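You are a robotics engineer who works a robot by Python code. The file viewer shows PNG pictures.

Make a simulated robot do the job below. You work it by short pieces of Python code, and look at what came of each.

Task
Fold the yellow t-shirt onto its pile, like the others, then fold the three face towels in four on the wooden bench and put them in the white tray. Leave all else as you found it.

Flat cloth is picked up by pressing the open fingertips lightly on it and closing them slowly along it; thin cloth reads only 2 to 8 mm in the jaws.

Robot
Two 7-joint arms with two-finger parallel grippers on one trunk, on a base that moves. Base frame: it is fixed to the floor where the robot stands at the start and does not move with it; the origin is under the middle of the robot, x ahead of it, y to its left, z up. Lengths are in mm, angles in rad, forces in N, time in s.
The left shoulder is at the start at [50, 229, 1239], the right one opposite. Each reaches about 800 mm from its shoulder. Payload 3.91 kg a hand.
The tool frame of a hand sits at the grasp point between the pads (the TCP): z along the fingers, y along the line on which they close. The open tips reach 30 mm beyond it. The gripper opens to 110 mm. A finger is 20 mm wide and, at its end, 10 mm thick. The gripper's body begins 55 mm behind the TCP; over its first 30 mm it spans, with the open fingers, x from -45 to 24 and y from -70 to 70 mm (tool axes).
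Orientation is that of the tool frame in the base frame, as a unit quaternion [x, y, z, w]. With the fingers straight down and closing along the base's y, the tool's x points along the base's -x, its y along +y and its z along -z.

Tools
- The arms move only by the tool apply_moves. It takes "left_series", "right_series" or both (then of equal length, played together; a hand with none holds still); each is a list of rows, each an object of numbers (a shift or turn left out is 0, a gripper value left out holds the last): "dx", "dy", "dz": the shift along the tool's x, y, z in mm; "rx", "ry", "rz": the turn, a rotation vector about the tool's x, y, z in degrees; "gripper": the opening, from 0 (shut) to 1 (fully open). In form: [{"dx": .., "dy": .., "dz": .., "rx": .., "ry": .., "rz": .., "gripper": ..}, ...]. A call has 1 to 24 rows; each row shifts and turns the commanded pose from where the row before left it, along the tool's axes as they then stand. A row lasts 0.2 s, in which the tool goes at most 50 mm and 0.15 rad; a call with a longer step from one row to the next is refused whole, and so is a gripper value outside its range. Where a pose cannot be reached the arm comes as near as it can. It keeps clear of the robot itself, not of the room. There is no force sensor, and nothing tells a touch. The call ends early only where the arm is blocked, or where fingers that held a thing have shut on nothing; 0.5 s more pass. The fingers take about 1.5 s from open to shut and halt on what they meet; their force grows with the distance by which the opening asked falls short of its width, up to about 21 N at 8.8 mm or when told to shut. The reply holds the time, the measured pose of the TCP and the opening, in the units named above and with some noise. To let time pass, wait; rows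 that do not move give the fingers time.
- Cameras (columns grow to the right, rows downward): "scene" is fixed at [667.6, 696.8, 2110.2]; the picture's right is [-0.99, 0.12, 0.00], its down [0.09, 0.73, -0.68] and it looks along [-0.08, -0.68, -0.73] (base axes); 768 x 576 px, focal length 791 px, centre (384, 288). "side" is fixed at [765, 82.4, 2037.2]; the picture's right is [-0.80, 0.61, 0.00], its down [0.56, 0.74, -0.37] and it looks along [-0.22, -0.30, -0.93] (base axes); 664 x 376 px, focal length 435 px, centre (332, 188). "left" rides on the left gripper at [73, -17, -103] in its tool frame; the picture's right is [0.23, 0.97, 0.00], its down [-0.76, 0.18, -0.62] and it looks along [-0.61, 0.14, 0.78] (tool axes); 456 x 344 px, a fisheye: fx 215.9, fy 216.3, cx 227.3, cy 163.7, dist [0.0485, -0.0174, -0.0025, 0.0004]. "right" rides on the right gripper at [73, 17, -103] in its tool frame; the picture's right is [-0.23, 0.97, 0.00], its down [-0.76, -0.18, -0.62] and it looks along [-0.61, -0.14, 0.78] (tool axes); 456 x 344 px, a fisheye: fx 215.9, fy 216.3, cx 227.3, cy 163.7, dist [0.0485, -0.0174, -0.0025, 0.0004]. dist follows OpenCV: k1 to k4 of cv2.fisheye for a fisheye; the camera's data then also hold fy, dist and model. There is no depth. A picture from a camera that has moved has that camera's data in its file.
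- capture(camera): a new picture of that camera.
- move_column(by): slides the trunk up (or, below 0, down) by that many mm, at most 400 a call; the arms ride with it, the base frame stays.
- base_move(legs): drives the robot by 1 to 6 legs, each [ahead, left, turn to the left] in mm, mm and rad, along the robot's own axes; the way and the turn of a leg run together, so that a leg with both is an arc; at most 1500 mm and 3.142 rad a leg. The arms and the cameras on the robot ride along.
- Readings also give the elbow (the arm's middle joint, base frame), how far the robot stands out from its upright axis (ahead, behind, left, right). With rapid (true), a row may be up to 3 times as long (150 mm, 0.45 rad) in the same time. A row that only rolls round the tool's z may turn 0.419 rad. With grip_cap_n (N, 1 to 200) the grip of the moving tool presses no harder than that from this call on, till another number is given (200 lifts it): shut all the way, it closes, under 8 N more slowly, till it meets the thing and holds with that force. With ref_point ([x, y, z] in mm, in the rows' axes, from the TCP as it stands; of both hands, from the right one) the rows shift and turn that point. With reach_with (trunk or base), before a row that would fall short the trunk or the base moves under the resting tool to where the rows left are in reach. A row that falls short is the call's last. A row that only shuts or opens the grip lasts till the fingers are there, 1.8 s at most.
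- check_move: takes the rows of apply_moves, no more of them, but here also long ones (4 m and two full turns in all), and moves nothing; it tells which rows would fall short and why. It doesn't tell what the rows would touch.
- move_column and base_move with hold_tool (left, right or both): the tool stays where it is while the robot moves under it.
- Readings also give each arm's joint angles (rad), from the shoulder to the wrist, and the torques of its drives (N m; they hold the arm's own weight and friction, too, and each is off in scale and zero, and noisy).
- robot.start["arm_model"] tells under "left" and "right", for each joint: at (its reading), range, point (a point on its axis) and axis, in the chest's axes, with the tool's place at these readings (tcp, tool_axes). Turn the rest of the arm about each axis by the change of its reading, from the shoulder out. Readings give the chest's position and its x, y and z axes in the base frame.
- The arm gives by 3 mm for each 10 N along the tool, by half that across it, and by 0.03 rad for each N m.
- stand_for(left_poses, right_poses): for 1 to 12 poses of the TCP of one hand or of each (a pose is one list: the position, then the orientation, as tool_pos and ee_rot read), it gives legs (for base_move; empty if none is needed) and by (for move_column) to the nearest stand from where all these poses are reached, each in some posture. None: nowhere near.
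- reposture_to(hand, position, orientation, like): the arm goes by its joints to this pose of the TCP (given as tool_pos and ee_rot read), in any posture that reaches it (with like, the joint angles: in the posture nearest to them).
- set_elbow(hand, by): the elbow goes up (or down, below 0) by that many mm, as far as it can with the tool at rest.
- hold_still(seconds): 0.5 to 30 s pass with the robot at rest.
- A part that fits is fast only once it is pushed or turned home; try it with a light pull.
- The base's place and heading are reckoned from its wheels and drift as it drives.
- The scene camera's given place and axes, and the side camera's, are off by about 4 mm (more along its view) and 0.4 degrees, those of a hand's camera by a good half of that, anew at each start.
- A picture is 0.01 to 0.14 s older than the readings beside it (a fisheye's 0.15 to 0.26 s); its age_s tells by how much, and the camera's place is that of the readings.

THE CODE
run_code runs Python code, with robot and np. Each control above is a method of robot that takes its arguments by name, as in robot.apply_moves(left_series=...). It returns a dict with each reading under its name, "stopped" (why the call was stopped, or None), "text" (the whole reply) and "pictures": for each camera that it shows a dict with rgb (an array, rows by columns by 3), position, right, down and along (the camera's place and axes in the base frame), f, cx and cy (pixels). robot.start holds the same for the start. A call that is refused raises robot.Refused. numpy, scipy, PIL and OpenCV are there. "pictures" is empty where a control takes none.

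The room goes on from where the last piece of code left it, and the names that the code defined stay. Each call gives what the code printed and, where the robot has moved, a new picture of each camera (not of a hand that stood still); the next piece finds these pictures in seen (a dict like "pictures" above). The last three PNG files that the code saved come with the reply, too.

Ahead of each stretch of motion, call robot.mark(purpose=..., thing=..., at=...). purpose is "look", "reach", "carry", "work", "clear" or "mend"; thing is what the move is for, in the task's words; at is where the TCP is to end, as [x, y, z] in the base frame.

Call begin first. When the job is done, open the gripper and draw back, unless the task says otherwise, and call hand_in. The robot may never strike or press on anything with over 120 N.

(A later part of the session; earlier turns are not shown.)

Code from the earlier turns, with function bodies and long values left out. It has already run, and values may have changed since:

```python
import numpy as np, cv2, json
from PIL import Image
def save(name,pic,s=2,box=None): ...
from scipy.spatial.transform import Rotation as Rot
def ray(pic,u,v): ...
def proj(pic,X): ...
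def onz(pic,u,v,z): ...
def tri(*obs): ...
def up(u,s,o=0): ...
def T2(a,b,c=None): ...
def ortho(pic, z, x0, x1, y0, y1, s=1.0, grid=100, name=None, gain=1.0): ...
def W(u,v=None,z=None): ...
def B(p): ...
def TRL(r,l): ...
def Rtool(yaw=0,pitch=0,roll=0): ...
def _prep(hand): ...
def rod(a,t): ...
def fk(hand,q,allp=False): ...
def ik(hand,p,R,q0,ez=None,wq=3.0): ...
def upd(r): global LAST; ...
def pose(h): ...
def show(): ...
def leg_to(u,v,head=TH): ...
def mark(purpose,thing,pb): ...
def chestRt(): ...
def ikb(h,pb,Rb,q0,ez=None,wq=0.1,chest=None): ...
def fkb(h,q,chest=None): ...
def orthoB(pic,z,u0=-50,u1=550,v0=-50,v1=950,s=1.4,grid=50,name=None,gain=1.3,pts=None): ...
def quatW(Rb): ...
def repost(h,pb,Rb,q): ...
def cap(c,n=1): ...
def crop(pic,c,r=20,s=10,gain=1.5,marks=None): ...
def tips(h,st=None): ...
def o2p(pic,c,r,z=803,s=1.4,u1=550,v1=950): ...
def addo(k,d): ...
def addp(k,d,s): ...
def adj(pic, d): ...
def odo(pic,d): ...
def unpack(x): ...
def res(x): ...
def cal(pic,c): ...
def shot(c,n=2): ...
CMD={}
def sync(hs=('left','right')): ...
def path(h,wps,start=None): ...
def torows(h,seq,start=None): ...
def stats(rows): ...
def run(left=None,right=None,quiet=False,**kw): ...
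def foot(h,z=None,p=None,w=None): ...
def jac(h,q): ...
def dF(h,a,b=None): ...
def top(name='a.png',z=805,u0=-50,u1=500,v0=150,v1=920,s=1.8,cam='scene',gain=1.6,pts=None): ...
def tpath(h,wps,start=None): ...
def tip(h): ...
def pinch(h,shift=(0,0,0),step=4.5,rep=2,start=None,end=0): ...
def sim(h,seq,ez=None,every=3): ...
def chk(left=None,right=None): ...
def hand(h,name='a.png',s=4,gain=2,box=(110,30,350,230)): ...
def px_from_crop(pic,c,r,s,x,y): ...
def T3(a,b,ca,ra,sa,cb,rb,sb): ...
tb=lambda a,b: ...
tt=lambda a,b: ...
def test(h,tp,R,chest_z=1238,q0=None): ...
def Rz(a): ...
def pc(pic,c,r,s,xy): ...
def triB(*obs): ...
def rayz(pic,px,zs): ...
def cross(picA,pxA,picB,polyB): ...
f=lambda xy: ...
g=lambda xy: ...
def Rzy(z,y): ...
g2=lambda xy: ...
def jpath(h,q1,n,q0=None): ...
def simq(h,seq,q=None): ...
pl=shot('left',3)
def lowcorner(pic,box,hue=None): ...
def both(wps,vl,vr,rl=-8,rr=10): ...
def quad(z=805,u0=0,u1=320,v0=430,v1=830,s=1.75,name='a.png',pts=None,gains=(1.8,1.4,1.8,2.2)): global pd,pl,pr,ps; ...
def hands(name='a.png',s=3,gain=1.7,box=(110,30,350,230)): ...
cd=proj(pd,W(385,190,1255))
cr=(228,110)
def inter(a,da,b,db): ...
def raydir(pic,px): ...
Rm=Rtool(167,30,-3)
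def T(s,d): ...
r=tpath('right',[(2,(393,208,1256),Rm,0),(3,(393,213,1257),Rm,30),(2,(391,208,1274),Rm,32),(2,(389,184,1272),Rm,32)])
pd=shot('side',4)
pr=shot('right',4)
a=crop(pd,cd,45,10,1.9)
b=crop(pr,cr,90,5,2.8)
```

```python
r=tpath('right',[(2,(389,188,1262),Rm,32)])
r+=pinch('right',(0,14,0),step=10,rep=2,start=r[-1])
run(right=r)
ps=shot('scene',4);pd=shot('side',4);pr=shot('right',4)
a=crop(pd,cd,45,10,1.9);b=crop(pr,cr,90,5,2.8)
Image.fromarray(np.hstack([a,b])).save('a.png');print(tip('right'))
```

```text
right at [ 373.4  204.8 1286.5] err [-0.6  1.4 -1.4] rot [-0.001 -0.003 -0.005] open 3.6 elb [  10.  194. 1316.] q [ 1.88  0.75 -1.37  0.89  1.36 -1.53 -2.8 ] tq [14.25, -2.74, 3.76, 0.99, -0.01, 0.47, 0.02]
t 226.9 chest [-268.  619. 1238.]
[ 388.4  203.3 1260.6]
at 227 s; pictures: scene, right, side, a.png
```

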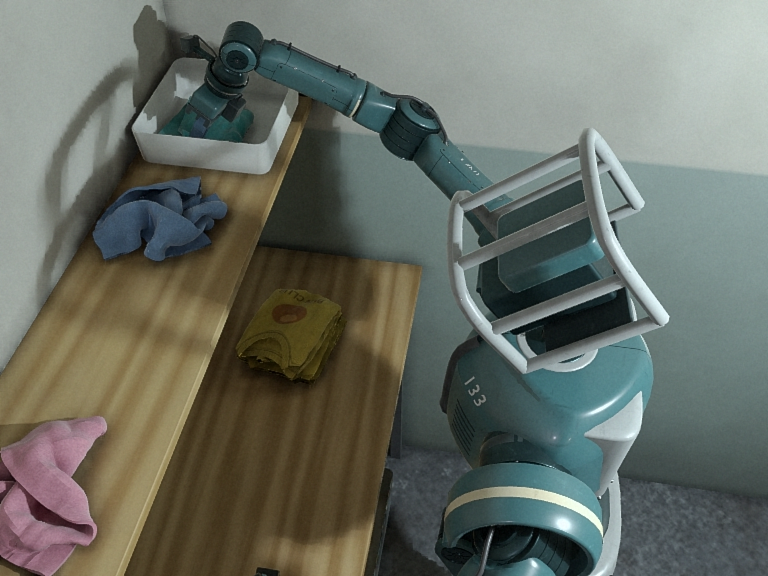

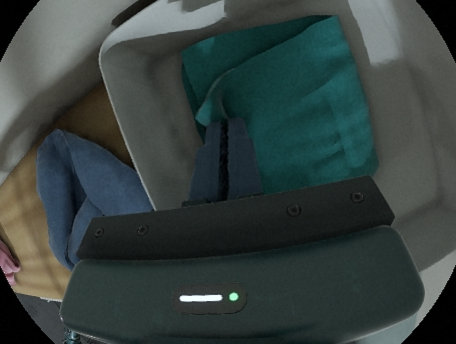

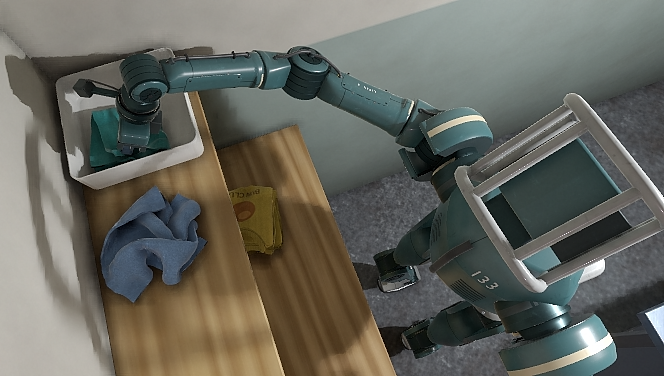

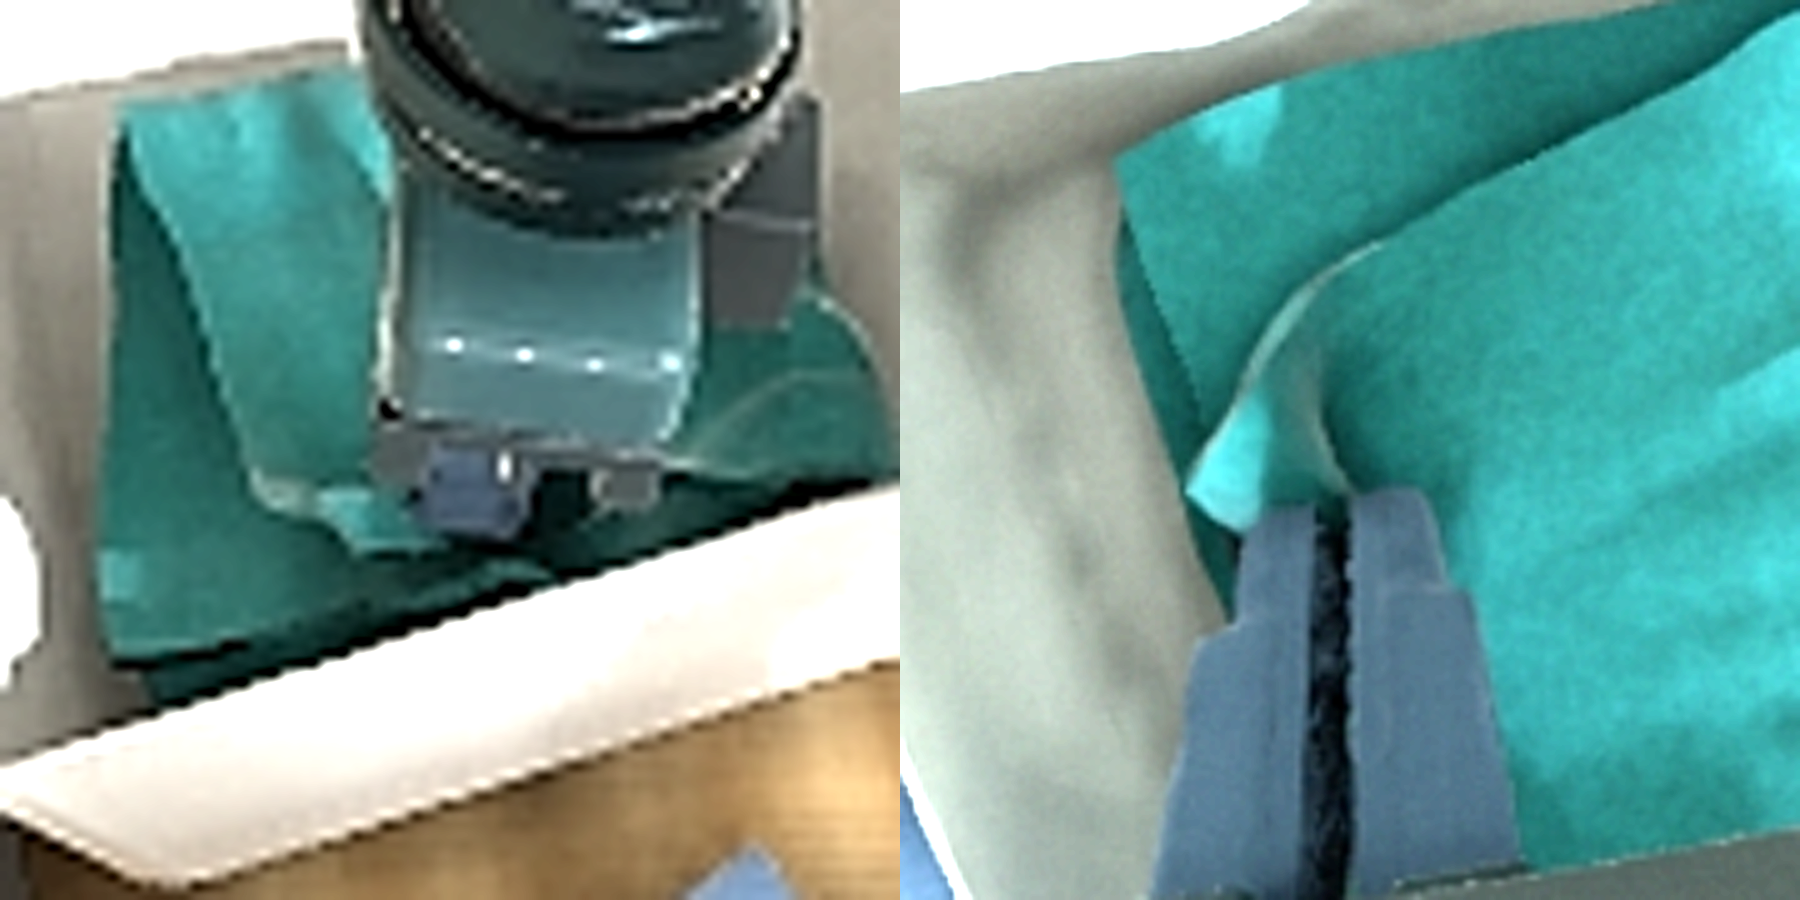

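```python
Rm2=Rtool(157,31,-3)
r=tpath('right',[(5,(423,202,1264),Rm2,0)])
chk(right=r);run(right=r)
ps=shot('scene',4);pd=shot('side',4);pr=shot('right',4)
a=crop(pd,cd,45,10,1.9);b=crop(pr,cr,90,5,2.8)
Image.fromarray(np.hstack([a,b])).save('a.png');print(tip('right'))
```

```text
right 5 (np.float64(6.7), np.float64(0.035))
every row is in reach
right at [ 407.   204.7 1287.9] err [-0.5  1.3 -1.8] rot [-0.002  0.005 -0.001] open 1.7 elb [  36.  235. 1327.] q [ 1.89  0.59 -1.35  0.59  1.34 -1.47 -2.77] tq [15.62, -1.75, 2.64, 1.85, -0.03, 0.56, 0.02]
t 228.3 chest [-268.  620. 1238.]
[ 422.3  203.3 1262.2]
at 229 s; pictures: scene, right, side, a.png
```

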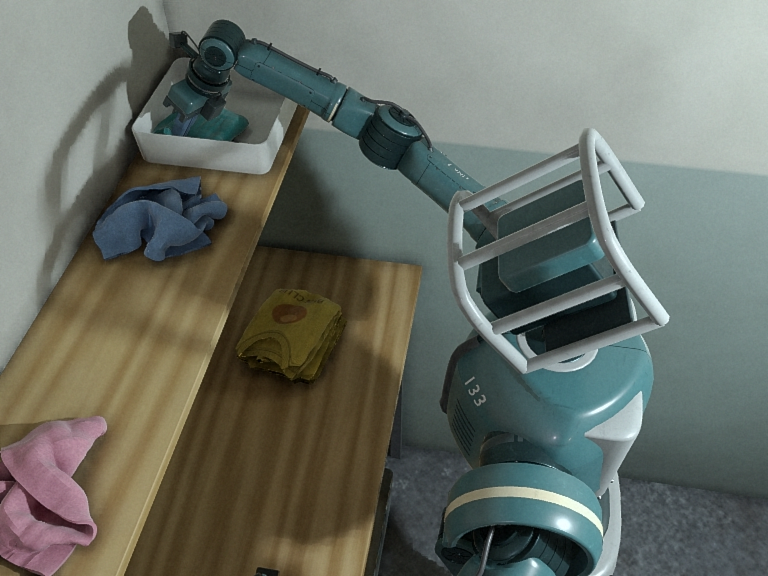

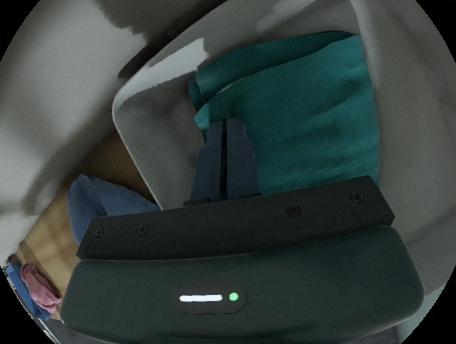

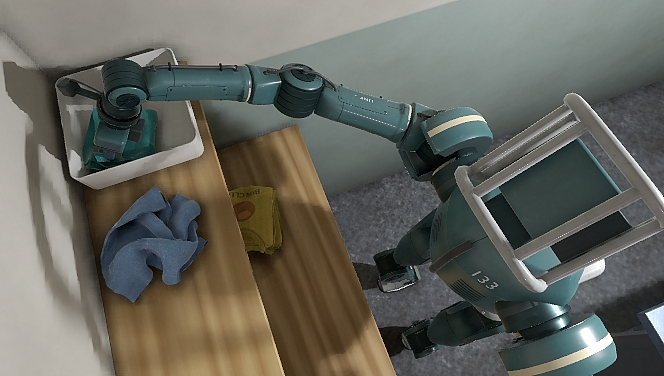

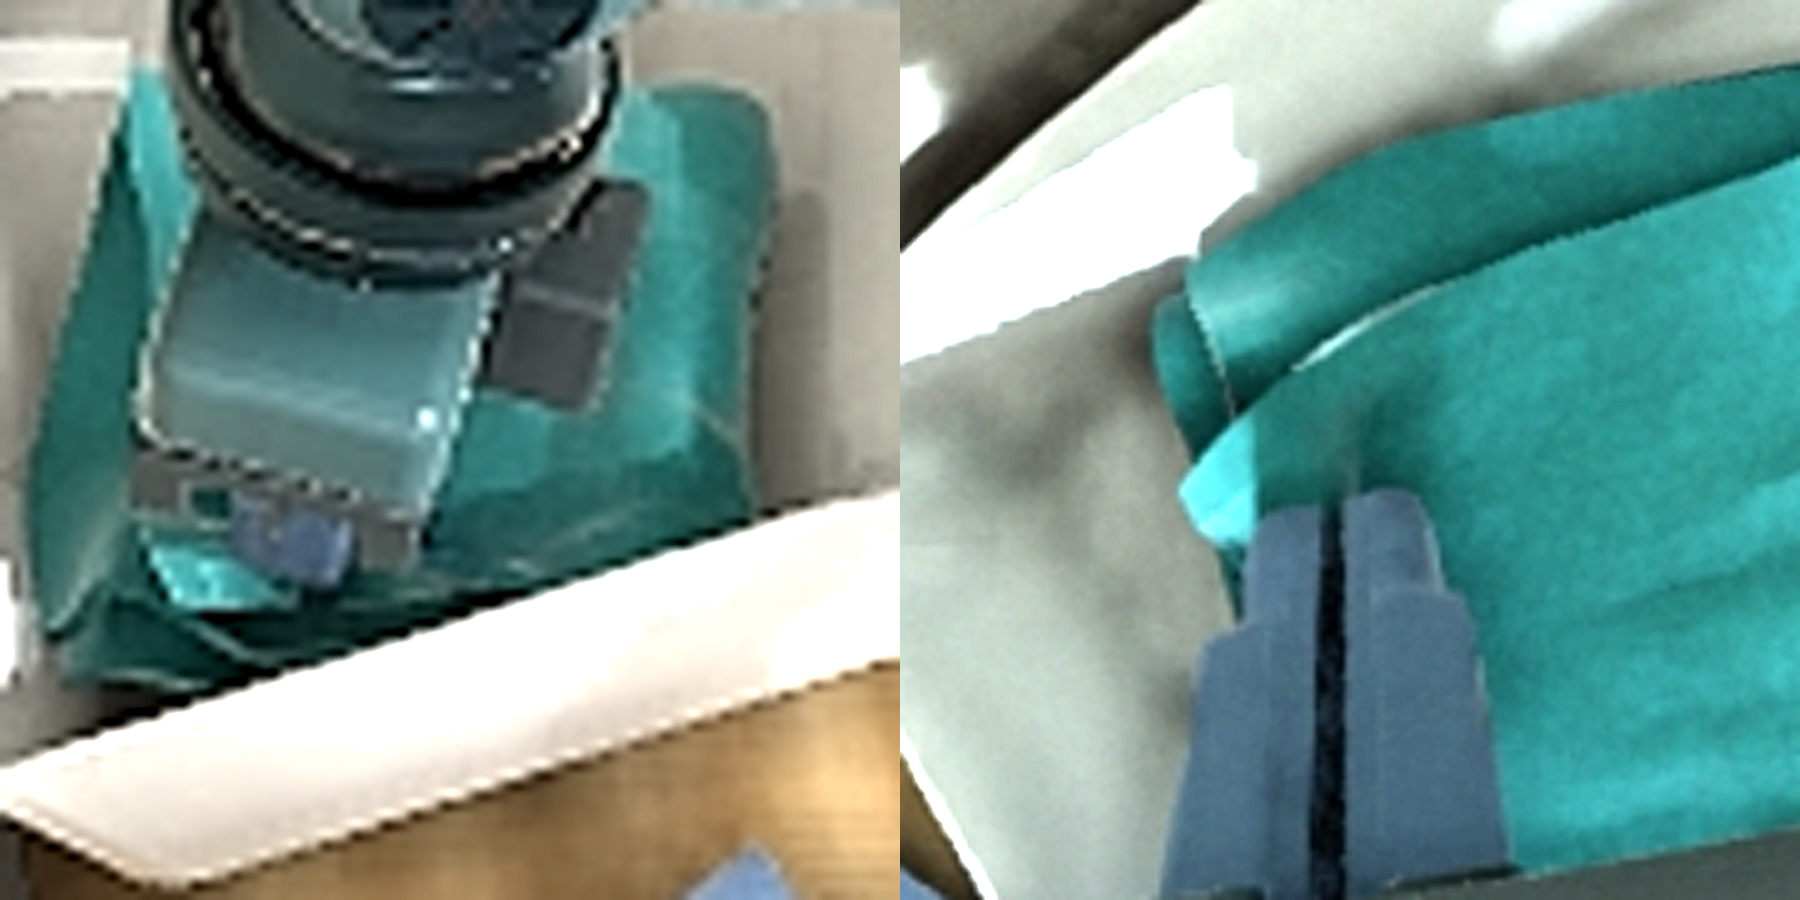

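```python
Rm2=Rtool(155,34,-3)
r=tpath('right',[(3,(436,202,1266),Rm2,0)])
chk(right=r);run(right=r)
ps=shot('scene',4);pd=shot('side',4);pr=shot('right',4)
a=crop(pd,cd,45,10,1.9);b=crop(pr,cr,90,5,2.8)
Image.fromarray(np.hstack([a,b])).save('a.png');print(tip('right'))
```

```text
right 3 (np.float64(3.9), np.float64(0.021))
every row is in reach
right at [ 419.2  204.7 1289.1] err [ 0.   1.4 -1.7] rot [-0.004  0.005  0.001] open 1.7 elb [  39.  240. 1325.] q [ 1.88  0.57 -1.34  0.56  1.33 -1.41 -2.75] tq [16.05, -1.24, 2.53, 1.87, -0.01, 0.52, 0.07]
t 229.6 chest [-268.  620. 1238.]
[ 435.9  203.3 1264.2]
at 230 s; pictures: scene, right, side, a.png
```

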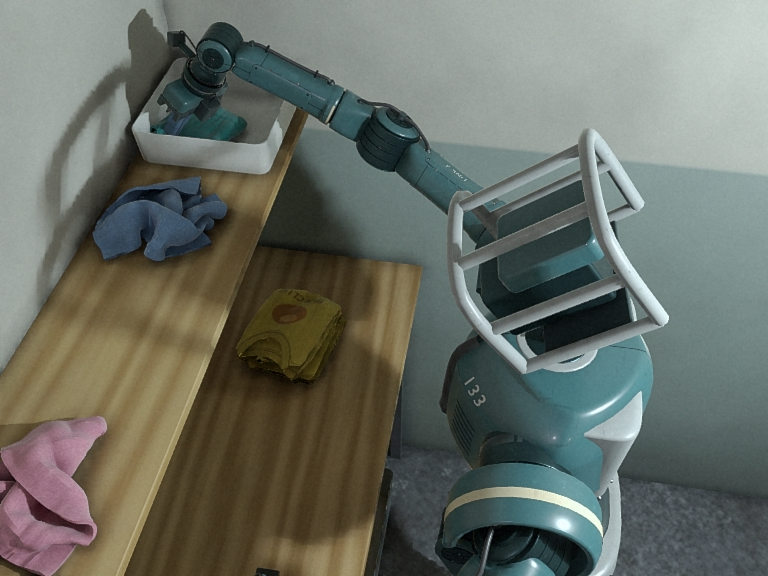

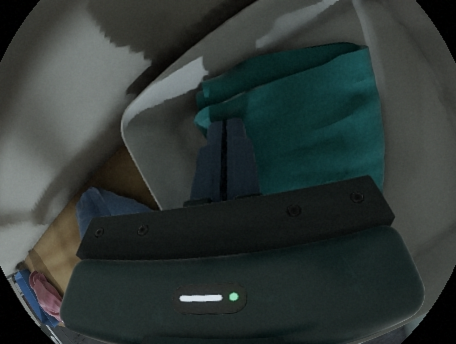

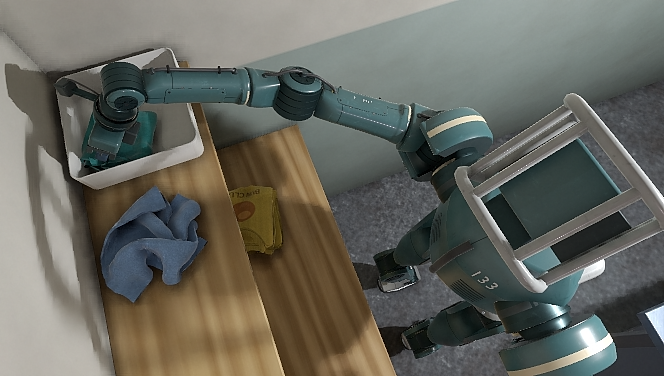

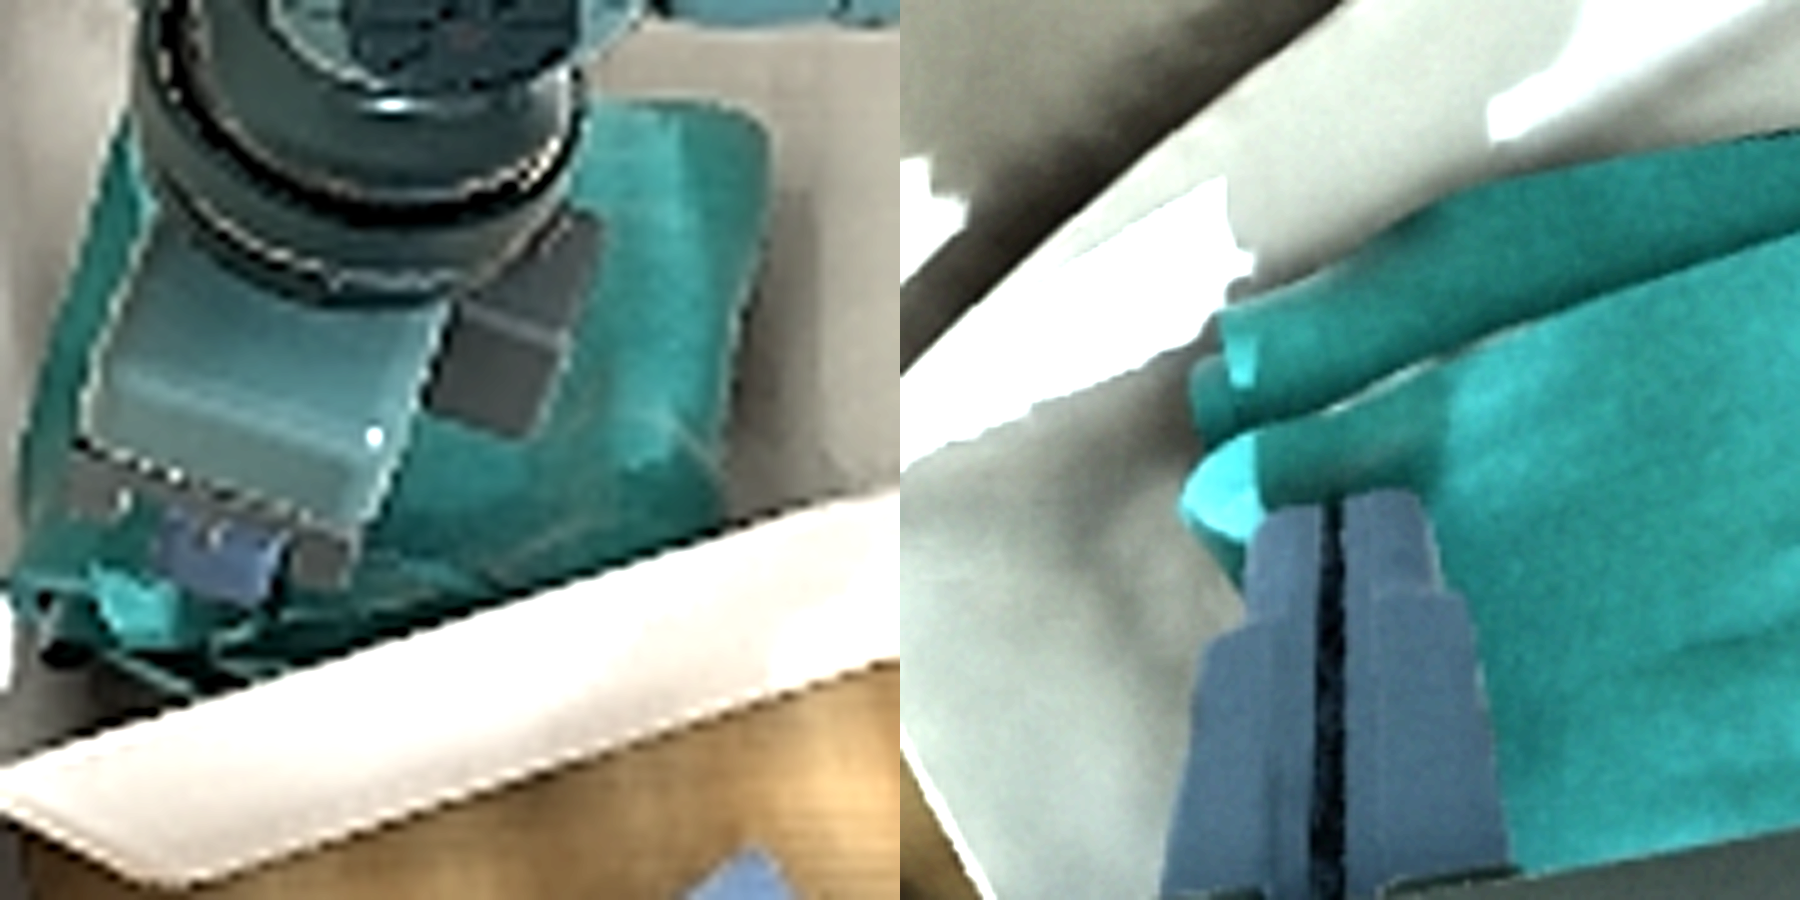

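```python
mark('clear','teal face towel',(345,215,1390))
r=tpath('right',[(3,(434,204,1268),Rm2,24),(2,(424,205,1305),Rtool(152,36,-3),30),(4,(372,222,1368),Rtool(128,40,0),38)])
chk(right=r);run(right=r)
ps=shot('scene',4);pd=shot('side',4);pr=shot('right',4)
a=crop(pd,proj(pd,W(385,160,1255)),45,10,1.9);b=crop(pr,(240,90),90,5,2.8)
Image.fromarray(np.hstack([a,b])).save('a.png');print(tip('right'))
Image.fromarray(np.hstack([orthoB(p,1250,220,490,10,280,2.2,gain=g) for p,g in((ps,1.5),(pd,1.3),(pr,2))])).save('b.png')
```

```text
right 9 (np.float64(23.3), np.float64(0.115))
every row is in reach
right at [ 352.5  222.7 1389.1] err [-0.2  0.7 -1.9] rot [ 0.003 -0.    -0.004] open 37.9 elb [  -5.  193. 1349.] q [ 2.03  0.75 -1.3   0.94  1.36 -1.55 -2.06] tq [13.74, -3.51, 3.66, 0.77, 0.02, 0.54, -0.01]
t 232.1 chest [-267.  619. 1239.]
[ 371.8  222.7 1366.1]
at 232 s; pictures: scene, right, side, a.png, b.png
```

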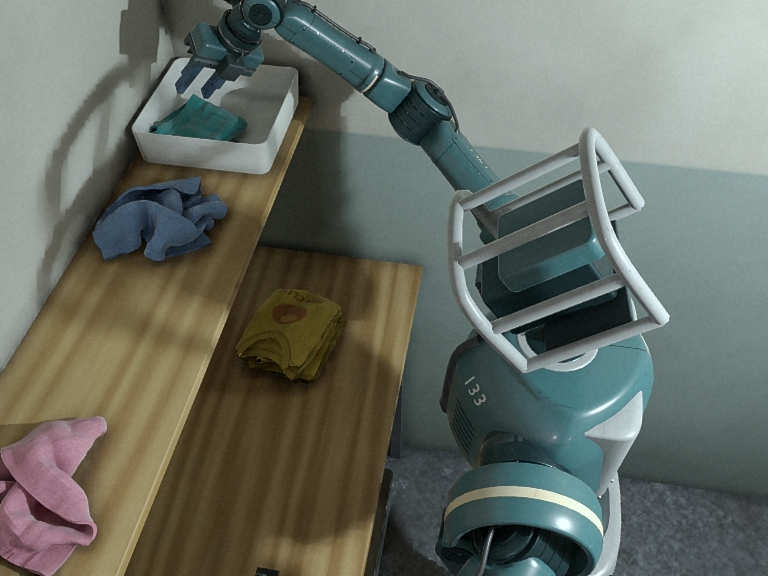

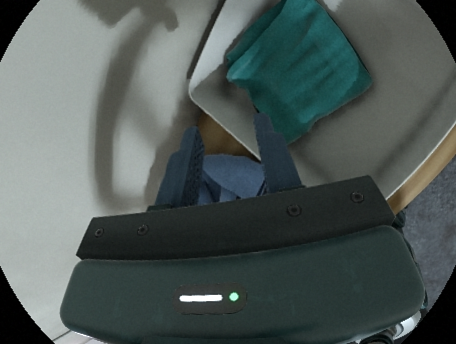

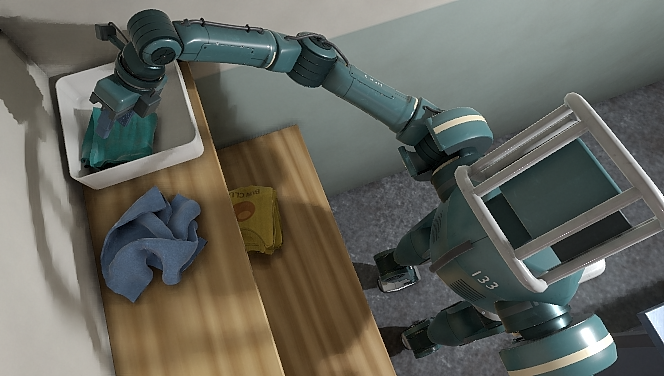

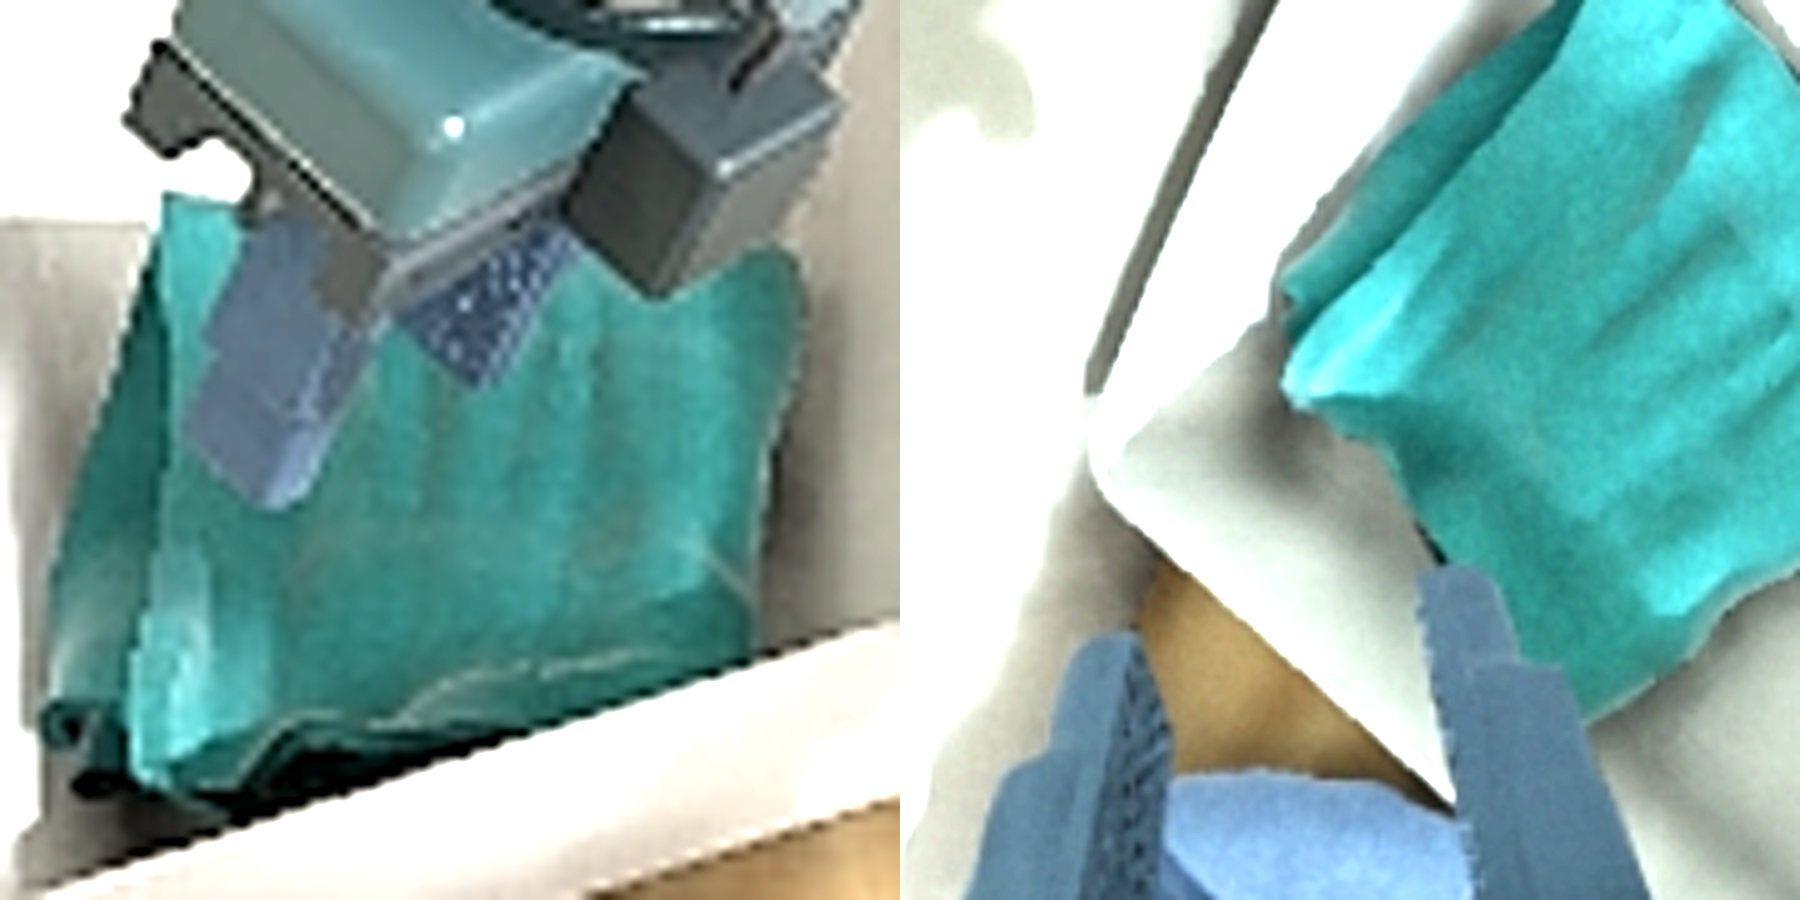

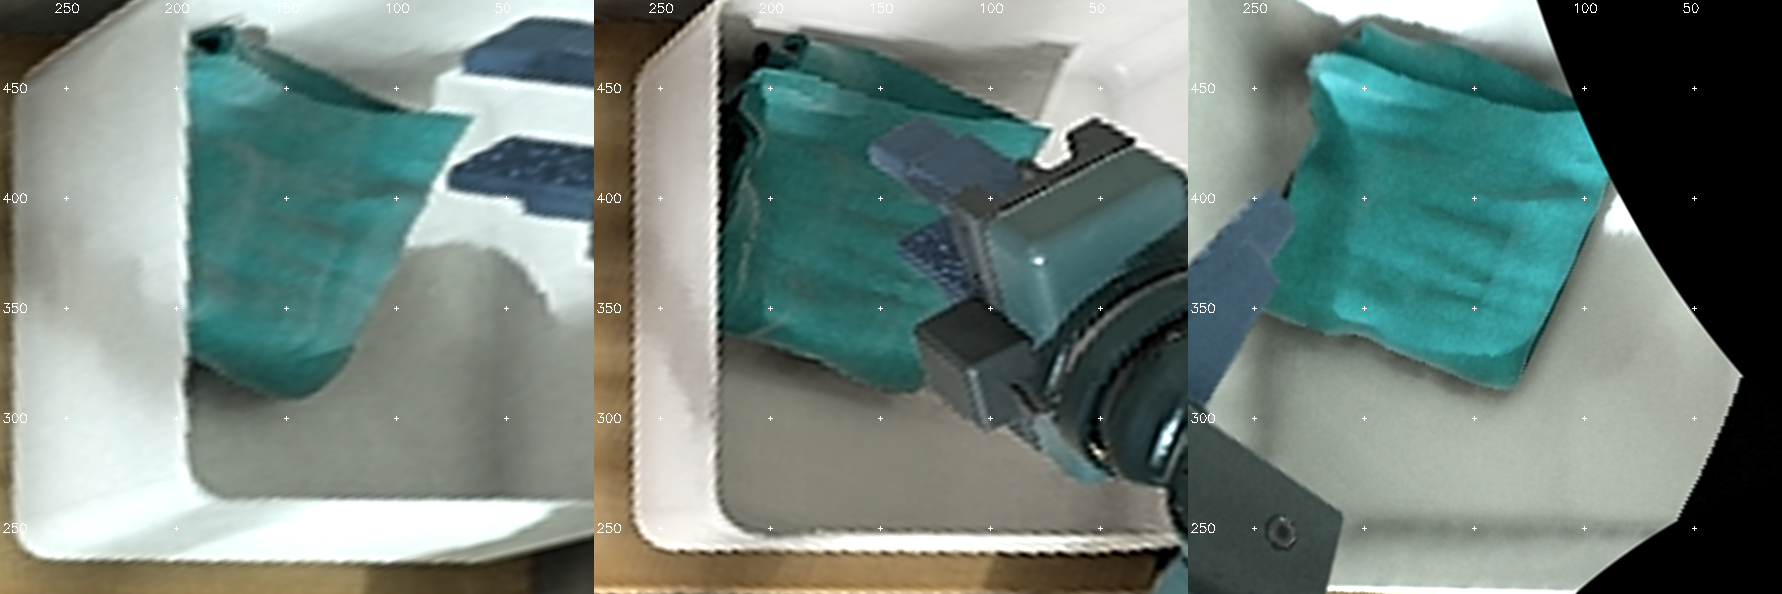

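```python
ps=shot('scene',8);pd=shot('side',8)
cs=proj(ps,W(365,400,1245));cd=proj(pd,W(365,400,1245))
pts=[W(p) for p in((438.5,491,1232),(286.5,430,1233),(315,319,1238),(338,343,1254))]
a=crop(ps,cs,75,6,1.9,proj(ps,pts));b=crop(pd,cd,64,7,1.6,proj(pd,pts))
Image.fromarray(np.hstack([a[:896],b])).save('a.png')
Image.fromarray(np.hstack([orthoB(p,1242,220,500,270,550,3,gain=g) for p,g in((ps,1.9),(pd,1.6))])).save('b.png')
```

```text
at 232 s; pictures: a.png, b.png
```

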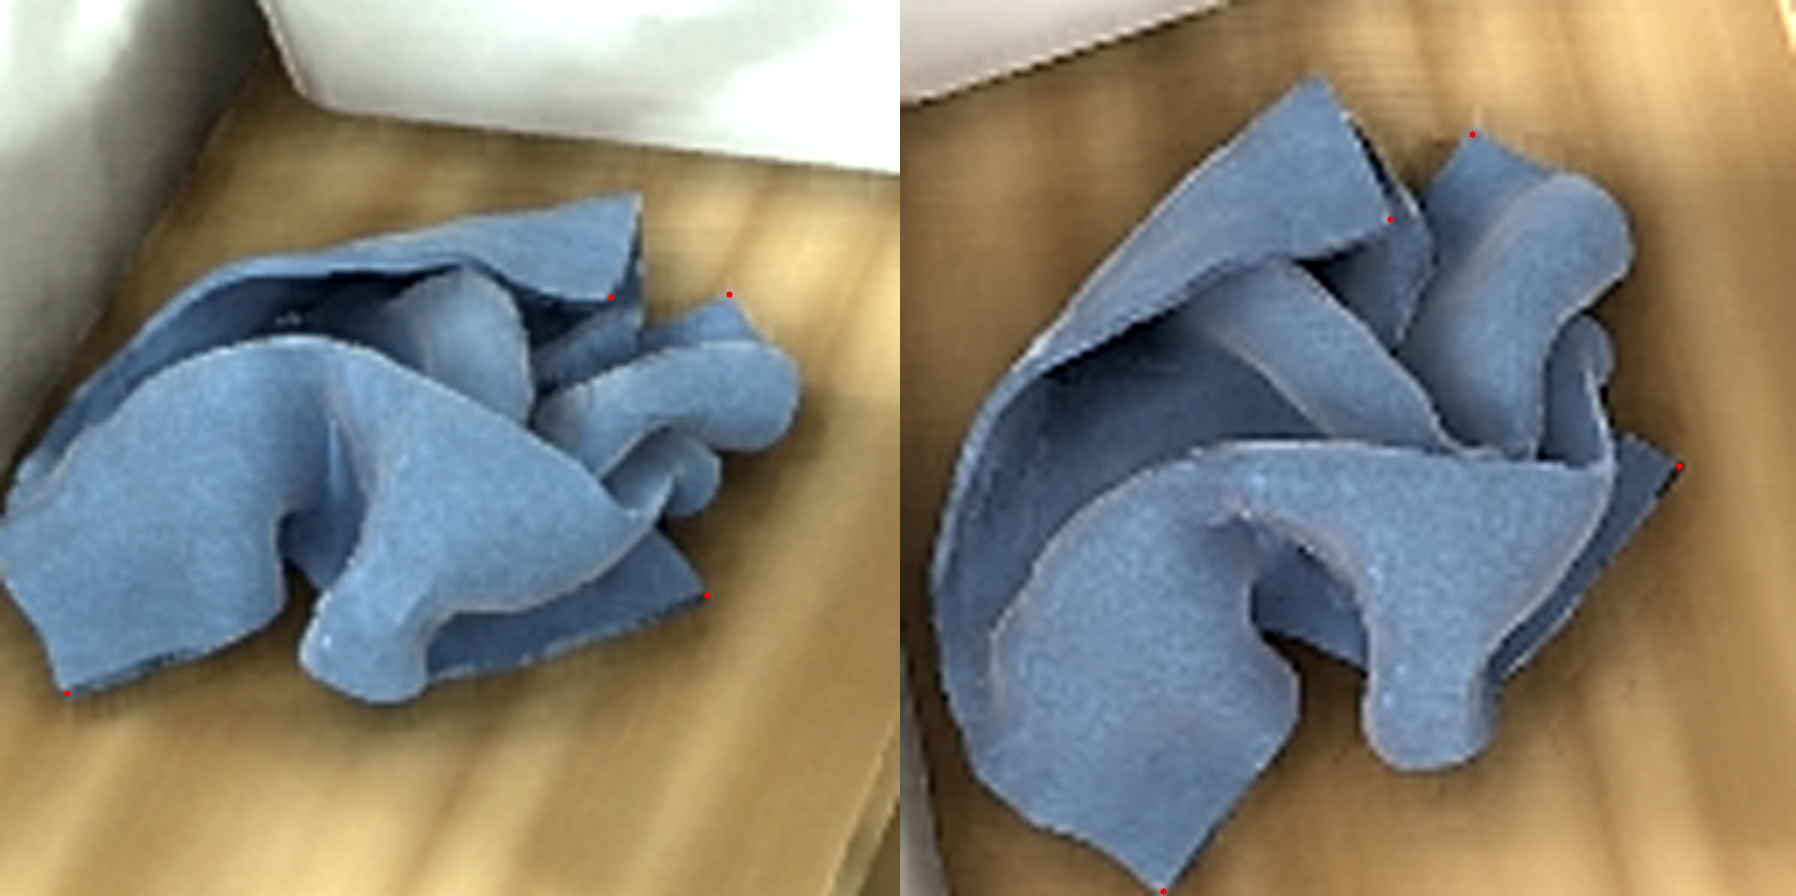

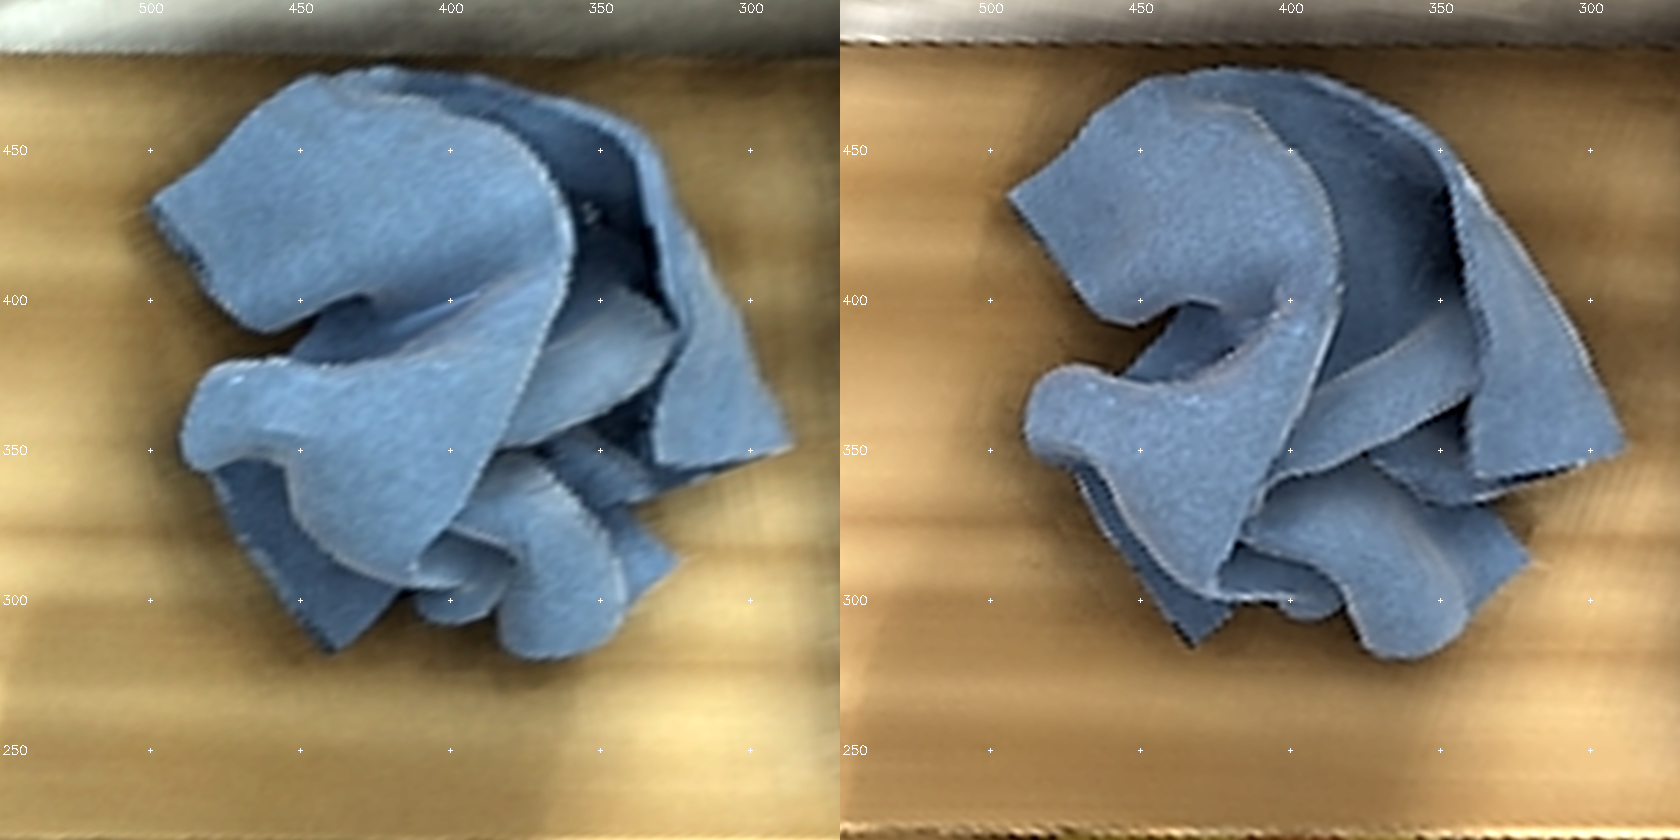

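```python
cs=proj(ps,W(315,380,1245));cd=proj(pd,W(315,380,1245))
a=crop(ps,cs,45,10,2.1);b=crop(pd,cd,45,10,1.8)
Image.fromarray(np.hstack([a,b])).save('a.png')
```

```text
at 232 s; pictures: a.png
```

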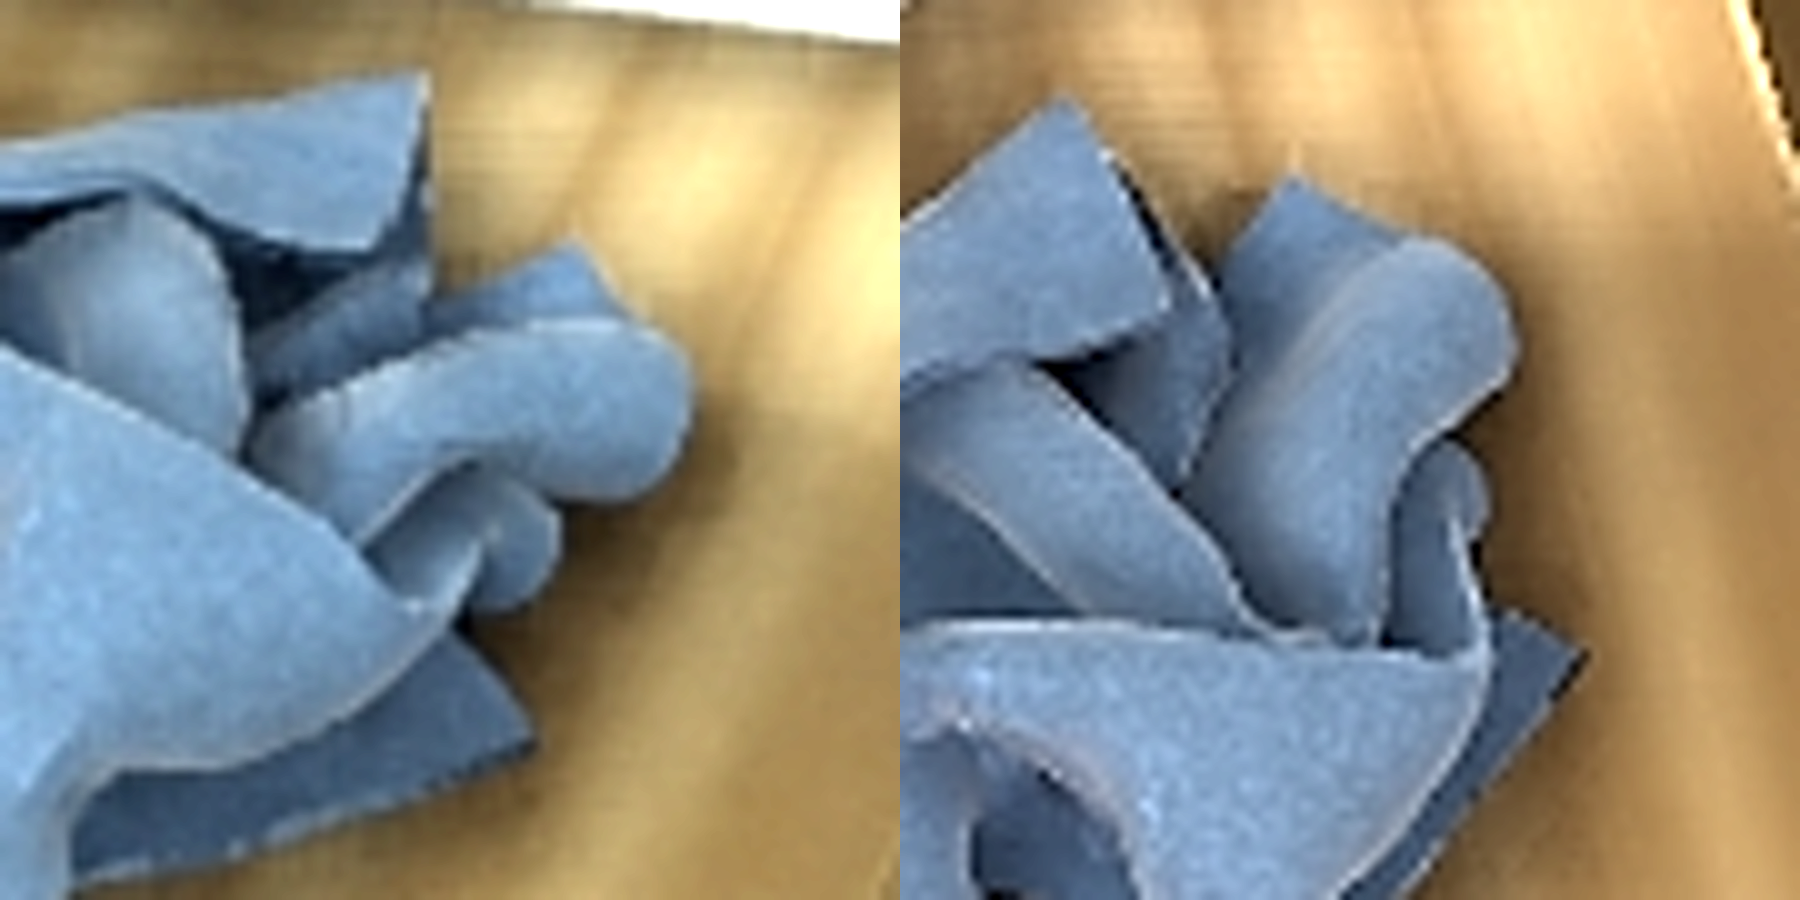

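```python
def T(s,d): return triB(pc(ps,cs,45,10,s),pc(pd,cd,45,10,(d[0]-900,d[1])))
print('c2',T((537,742),(1588,655)))
print('c3',T((573,240),(1297,175)))
print('c4',T((372,248),(1168,305)))
print('c4 fold',T((425,72),(1062,98)))
print('ridge tip',T((420,608),(1478,662)))
print('ruffle tip',T((693,400),(1515,330)))
print('ruffle2',T((560,540),(1488,500)))
print('flap',T((250,765),(1430,770)))
print('c34',T((430,262),(1225,335)))
```

```text
c2 (array([ 286. ,  430.4, 1233.5]), [0.5, 0.5])
c3 (array([ 313.9,  319.1, 1238.7]), [1.2, 1.2])
c4 (array([ 338.9,  343.2, 1253.6]), [0.3, 0.3])
c4 fold (array([ 349.9,  289.7, 1245.3]), [0.5, 0.5])
ridge tip (array([ 298.7,  435.1, 1264.8]), [0.2, 0.2])
ruffle tip (array([ 277.7,  370.5, 1253.3]), [1.2, 1.2])
ruffle2 (array([ 292.1,  398.4, 1246.1]), [1.2, 1.2])
flap (array([ 322.5,  444.6, 1237.4]), [5.1, 5.1])
c34 (array([ 325.7,  356.1, 1263. ]), [2.2, 2.2])
at 232 s; pictures: none, as the robot has not moved
```

```python
def Raz(psi,p=0,ro=0): return Rot.from_euler('z',psi,degrees=True).as_matrix()@Rtool(0,p,ro)
RL=Raz(-39,40,5);RR=Raz(140,0,-4)
tl=np.array([303,429,1233.]);tr=np.array([315,333,1233.])
l=tpath('left',[(6,(112,790,1050),Rtool(-88,12,-15),50),(7,(140,660,1280),Rtool(-70,32,-15),36),(6,(tl-RL[:,2]*50+[0,0,5]),RL,28)])
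r=tpath('right',[(6,(325,300,1345),Raz(135,0,-15),32),(5,tr+[0,0,42],RR,28)])
r=[list(CMD['right'])]*8+r
chk(left=l,right=r)
_=sim('left',l,every=2);_=sim('right',r[8:],every=2)
```

```text
left 19 (np.float64(52.0), np.float64(0.082))
right 19 (np.float64(18.9), np.float64(0.091))
every row is in reach
left 1 [ 1.02  1.19 -1.31  2.16  1.35 -1.11 -0.6 ] 0.0 elb [-103. 1130. 1174.] wr [  84.  896. 1138.]
left 3 [ 1.14  1.17 -1.25  2.26  1.38 -1.27 -0.46] 0.0 elb [ -89. 1126. 1187.] wr [  74.  873. 1197.]
left 5 [ 1.29  1.08 -1.18  2.3   1.46 -1.44 -0.31] 0.0 elb [ -59. 1113. 1201.] wr [  66.  846. 1258.]
left 7 [ 1.47  0.97 -1.1   2.32  1.55 -1.57 -0.08] 0.0 elb [ -28. 1094. 1229.] wr [  48.  821. 1329.]
left 9 [ 1.69  0.78 -1.05  2.21  1.62 -1.7   0.14] 0.0 elb [  13. 1054. 1276.] wr [  35.  783. 1406.]
left 11 [ 1.85  0.58 -1.06  2.07  1.59 -1.76  0.31] 0.0 elb [  38. 1004. 1321.] wr [  26.  735. 1456.]
left 13 [ 1.88  0.42 -1.12  1.97  1.49 -1.73  0.47] 0.0 elb [  56.  960. 1335.] wr [  34.  687. 1459.]
left 15 [ 1.86  0.25 -1.17  1.75  1.38 -1.64  0.57] 0.0 elb [  72.  906. 1334.] wr [  73.  631. 1455.]
left 17 [ 1.85  0.02 -1.22  1.39  1.28 -1.5   0.59] 0.0 elb [  79.  835. 1331.] wr [ 127.  562. 1448.]
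left 18 [ 1.85 -0.13 -1.24  1.13  1.25 -1.42  0.57] 0.0 elb [  73.  790. 1330.] wr [ 157.  524. 1444.]
right 1 [ 2.06  0.66 -1.29  0.82  1.44 -1.72 -2.11] 0.0 elb [   7.  217. 1365.] wr [ 240.  238. 1554.]
right 3 [ 2.08  0.55 -1.29  0.66  1.5  -1.87 -2.16] 0.0 elb [  20.  245. 1377.] wr [ 258.  251. 1561.]
right 5 [ 2.1   0.37 -1.35  0.32  1.54 -1.99 -2.32] 0.0 elb [  36.  297. 1392.] wr [ 285.  260. 1557.]
right 7 [ 2.08  0.42 -1.46  0.51  1.65 -1.99 -2.23] 0.0 elb [  36.  282. 1382.] wr [ 291.  287. 1541.]
right 9 [ 2.03  0.46 -1.48  0.66  1.67 -1.98 -2.17] 0.0 elb [  40.  271. 1367.] wr [ 300.  311. 1512.]
right 10 [ 2.    0.47 -1.49  0.71  1.66 -1.98 -2.15] 0.0 elb [  42.  268. 1358.] wr [ 305.  321. 1494.]
at 232 s; pictures: scene, side
```

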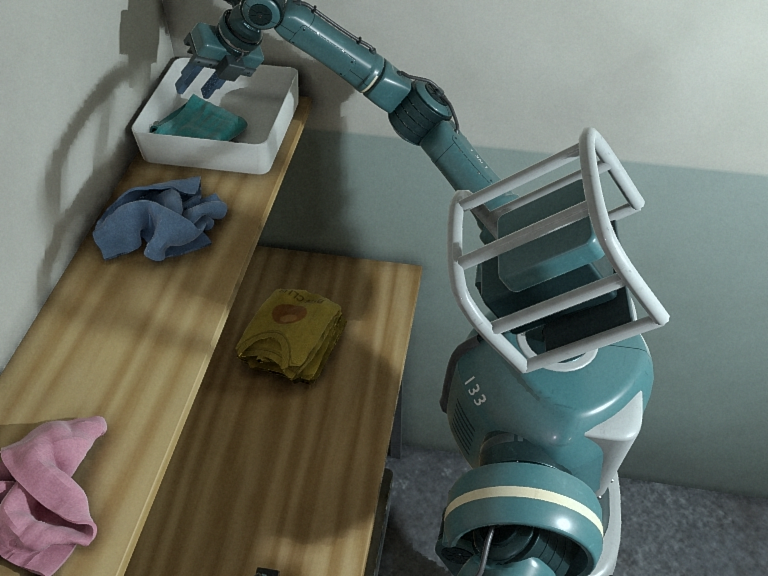

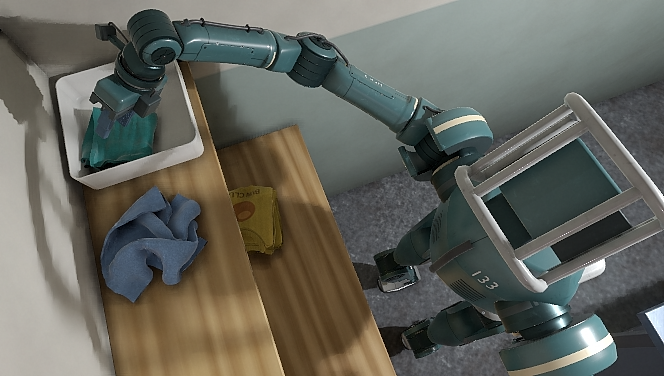

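```python
RR=Raz(140,-12,-3)
l=tpath('left',[(6,(112,790,1040),Rtool(-88,12,-15),50),(8,(140,660,1280),Rtool(-70,32,-15),36),(6,(tl-RL[:,2]*50+[0,0,5]),RL,28)])
r=tpath('right',[(10,(335,295,1345),Rtool(134,24,-3),32),(10,tr-RR[:,2]*42,RR,28)])
chk(left=l,right=r)
mark('reach','blue face towel',tl-30*RL[:,2])
run(left=l,right=r)
ps=shot('scene',4);pd=shot('side',4);pl=shot('left',4);pr=shot('right',4)
pts=[W(p) for p in((286,430.4,1233.5),(313.9,319.1,1238.7),(338.9,343.2,1253.6),(298.7,435.1,1264.8),(277.7,370.5,1253.3))]
a=crop(pl,(228,120),90,5,2.2,proj(pl,pts));b=crop(pr,(228,120),90,5,2.2,proj(pr,pts))
Image.fromarray(np.hstack([a,b])).save('a.png')
```

```text
left 20 (np.float64(52.3), np.float64(0.082))
right 20 (np.float64(9.9), np.float64(0.031))
every row is in reach
Traceback (most recent call last):
  File "code115", line 6, in <module>
    run(left=l,right=r)
    ~~~^^^^^^^^^^^^^^^^
  File "code16", line 44, in run
    a,b=stats(torows(h,s));assert a<=50 and (b<=0.15 or kw.get('roll')),(h,a,b)
                                  ^^^^^^^^^^^^^^^^^^^^^^^^^^^^^^^^^^^^^
AssertionError: ('left', np.float64(52.3), np.float64(0.082))
at 232 s; pictures: scene, side
```

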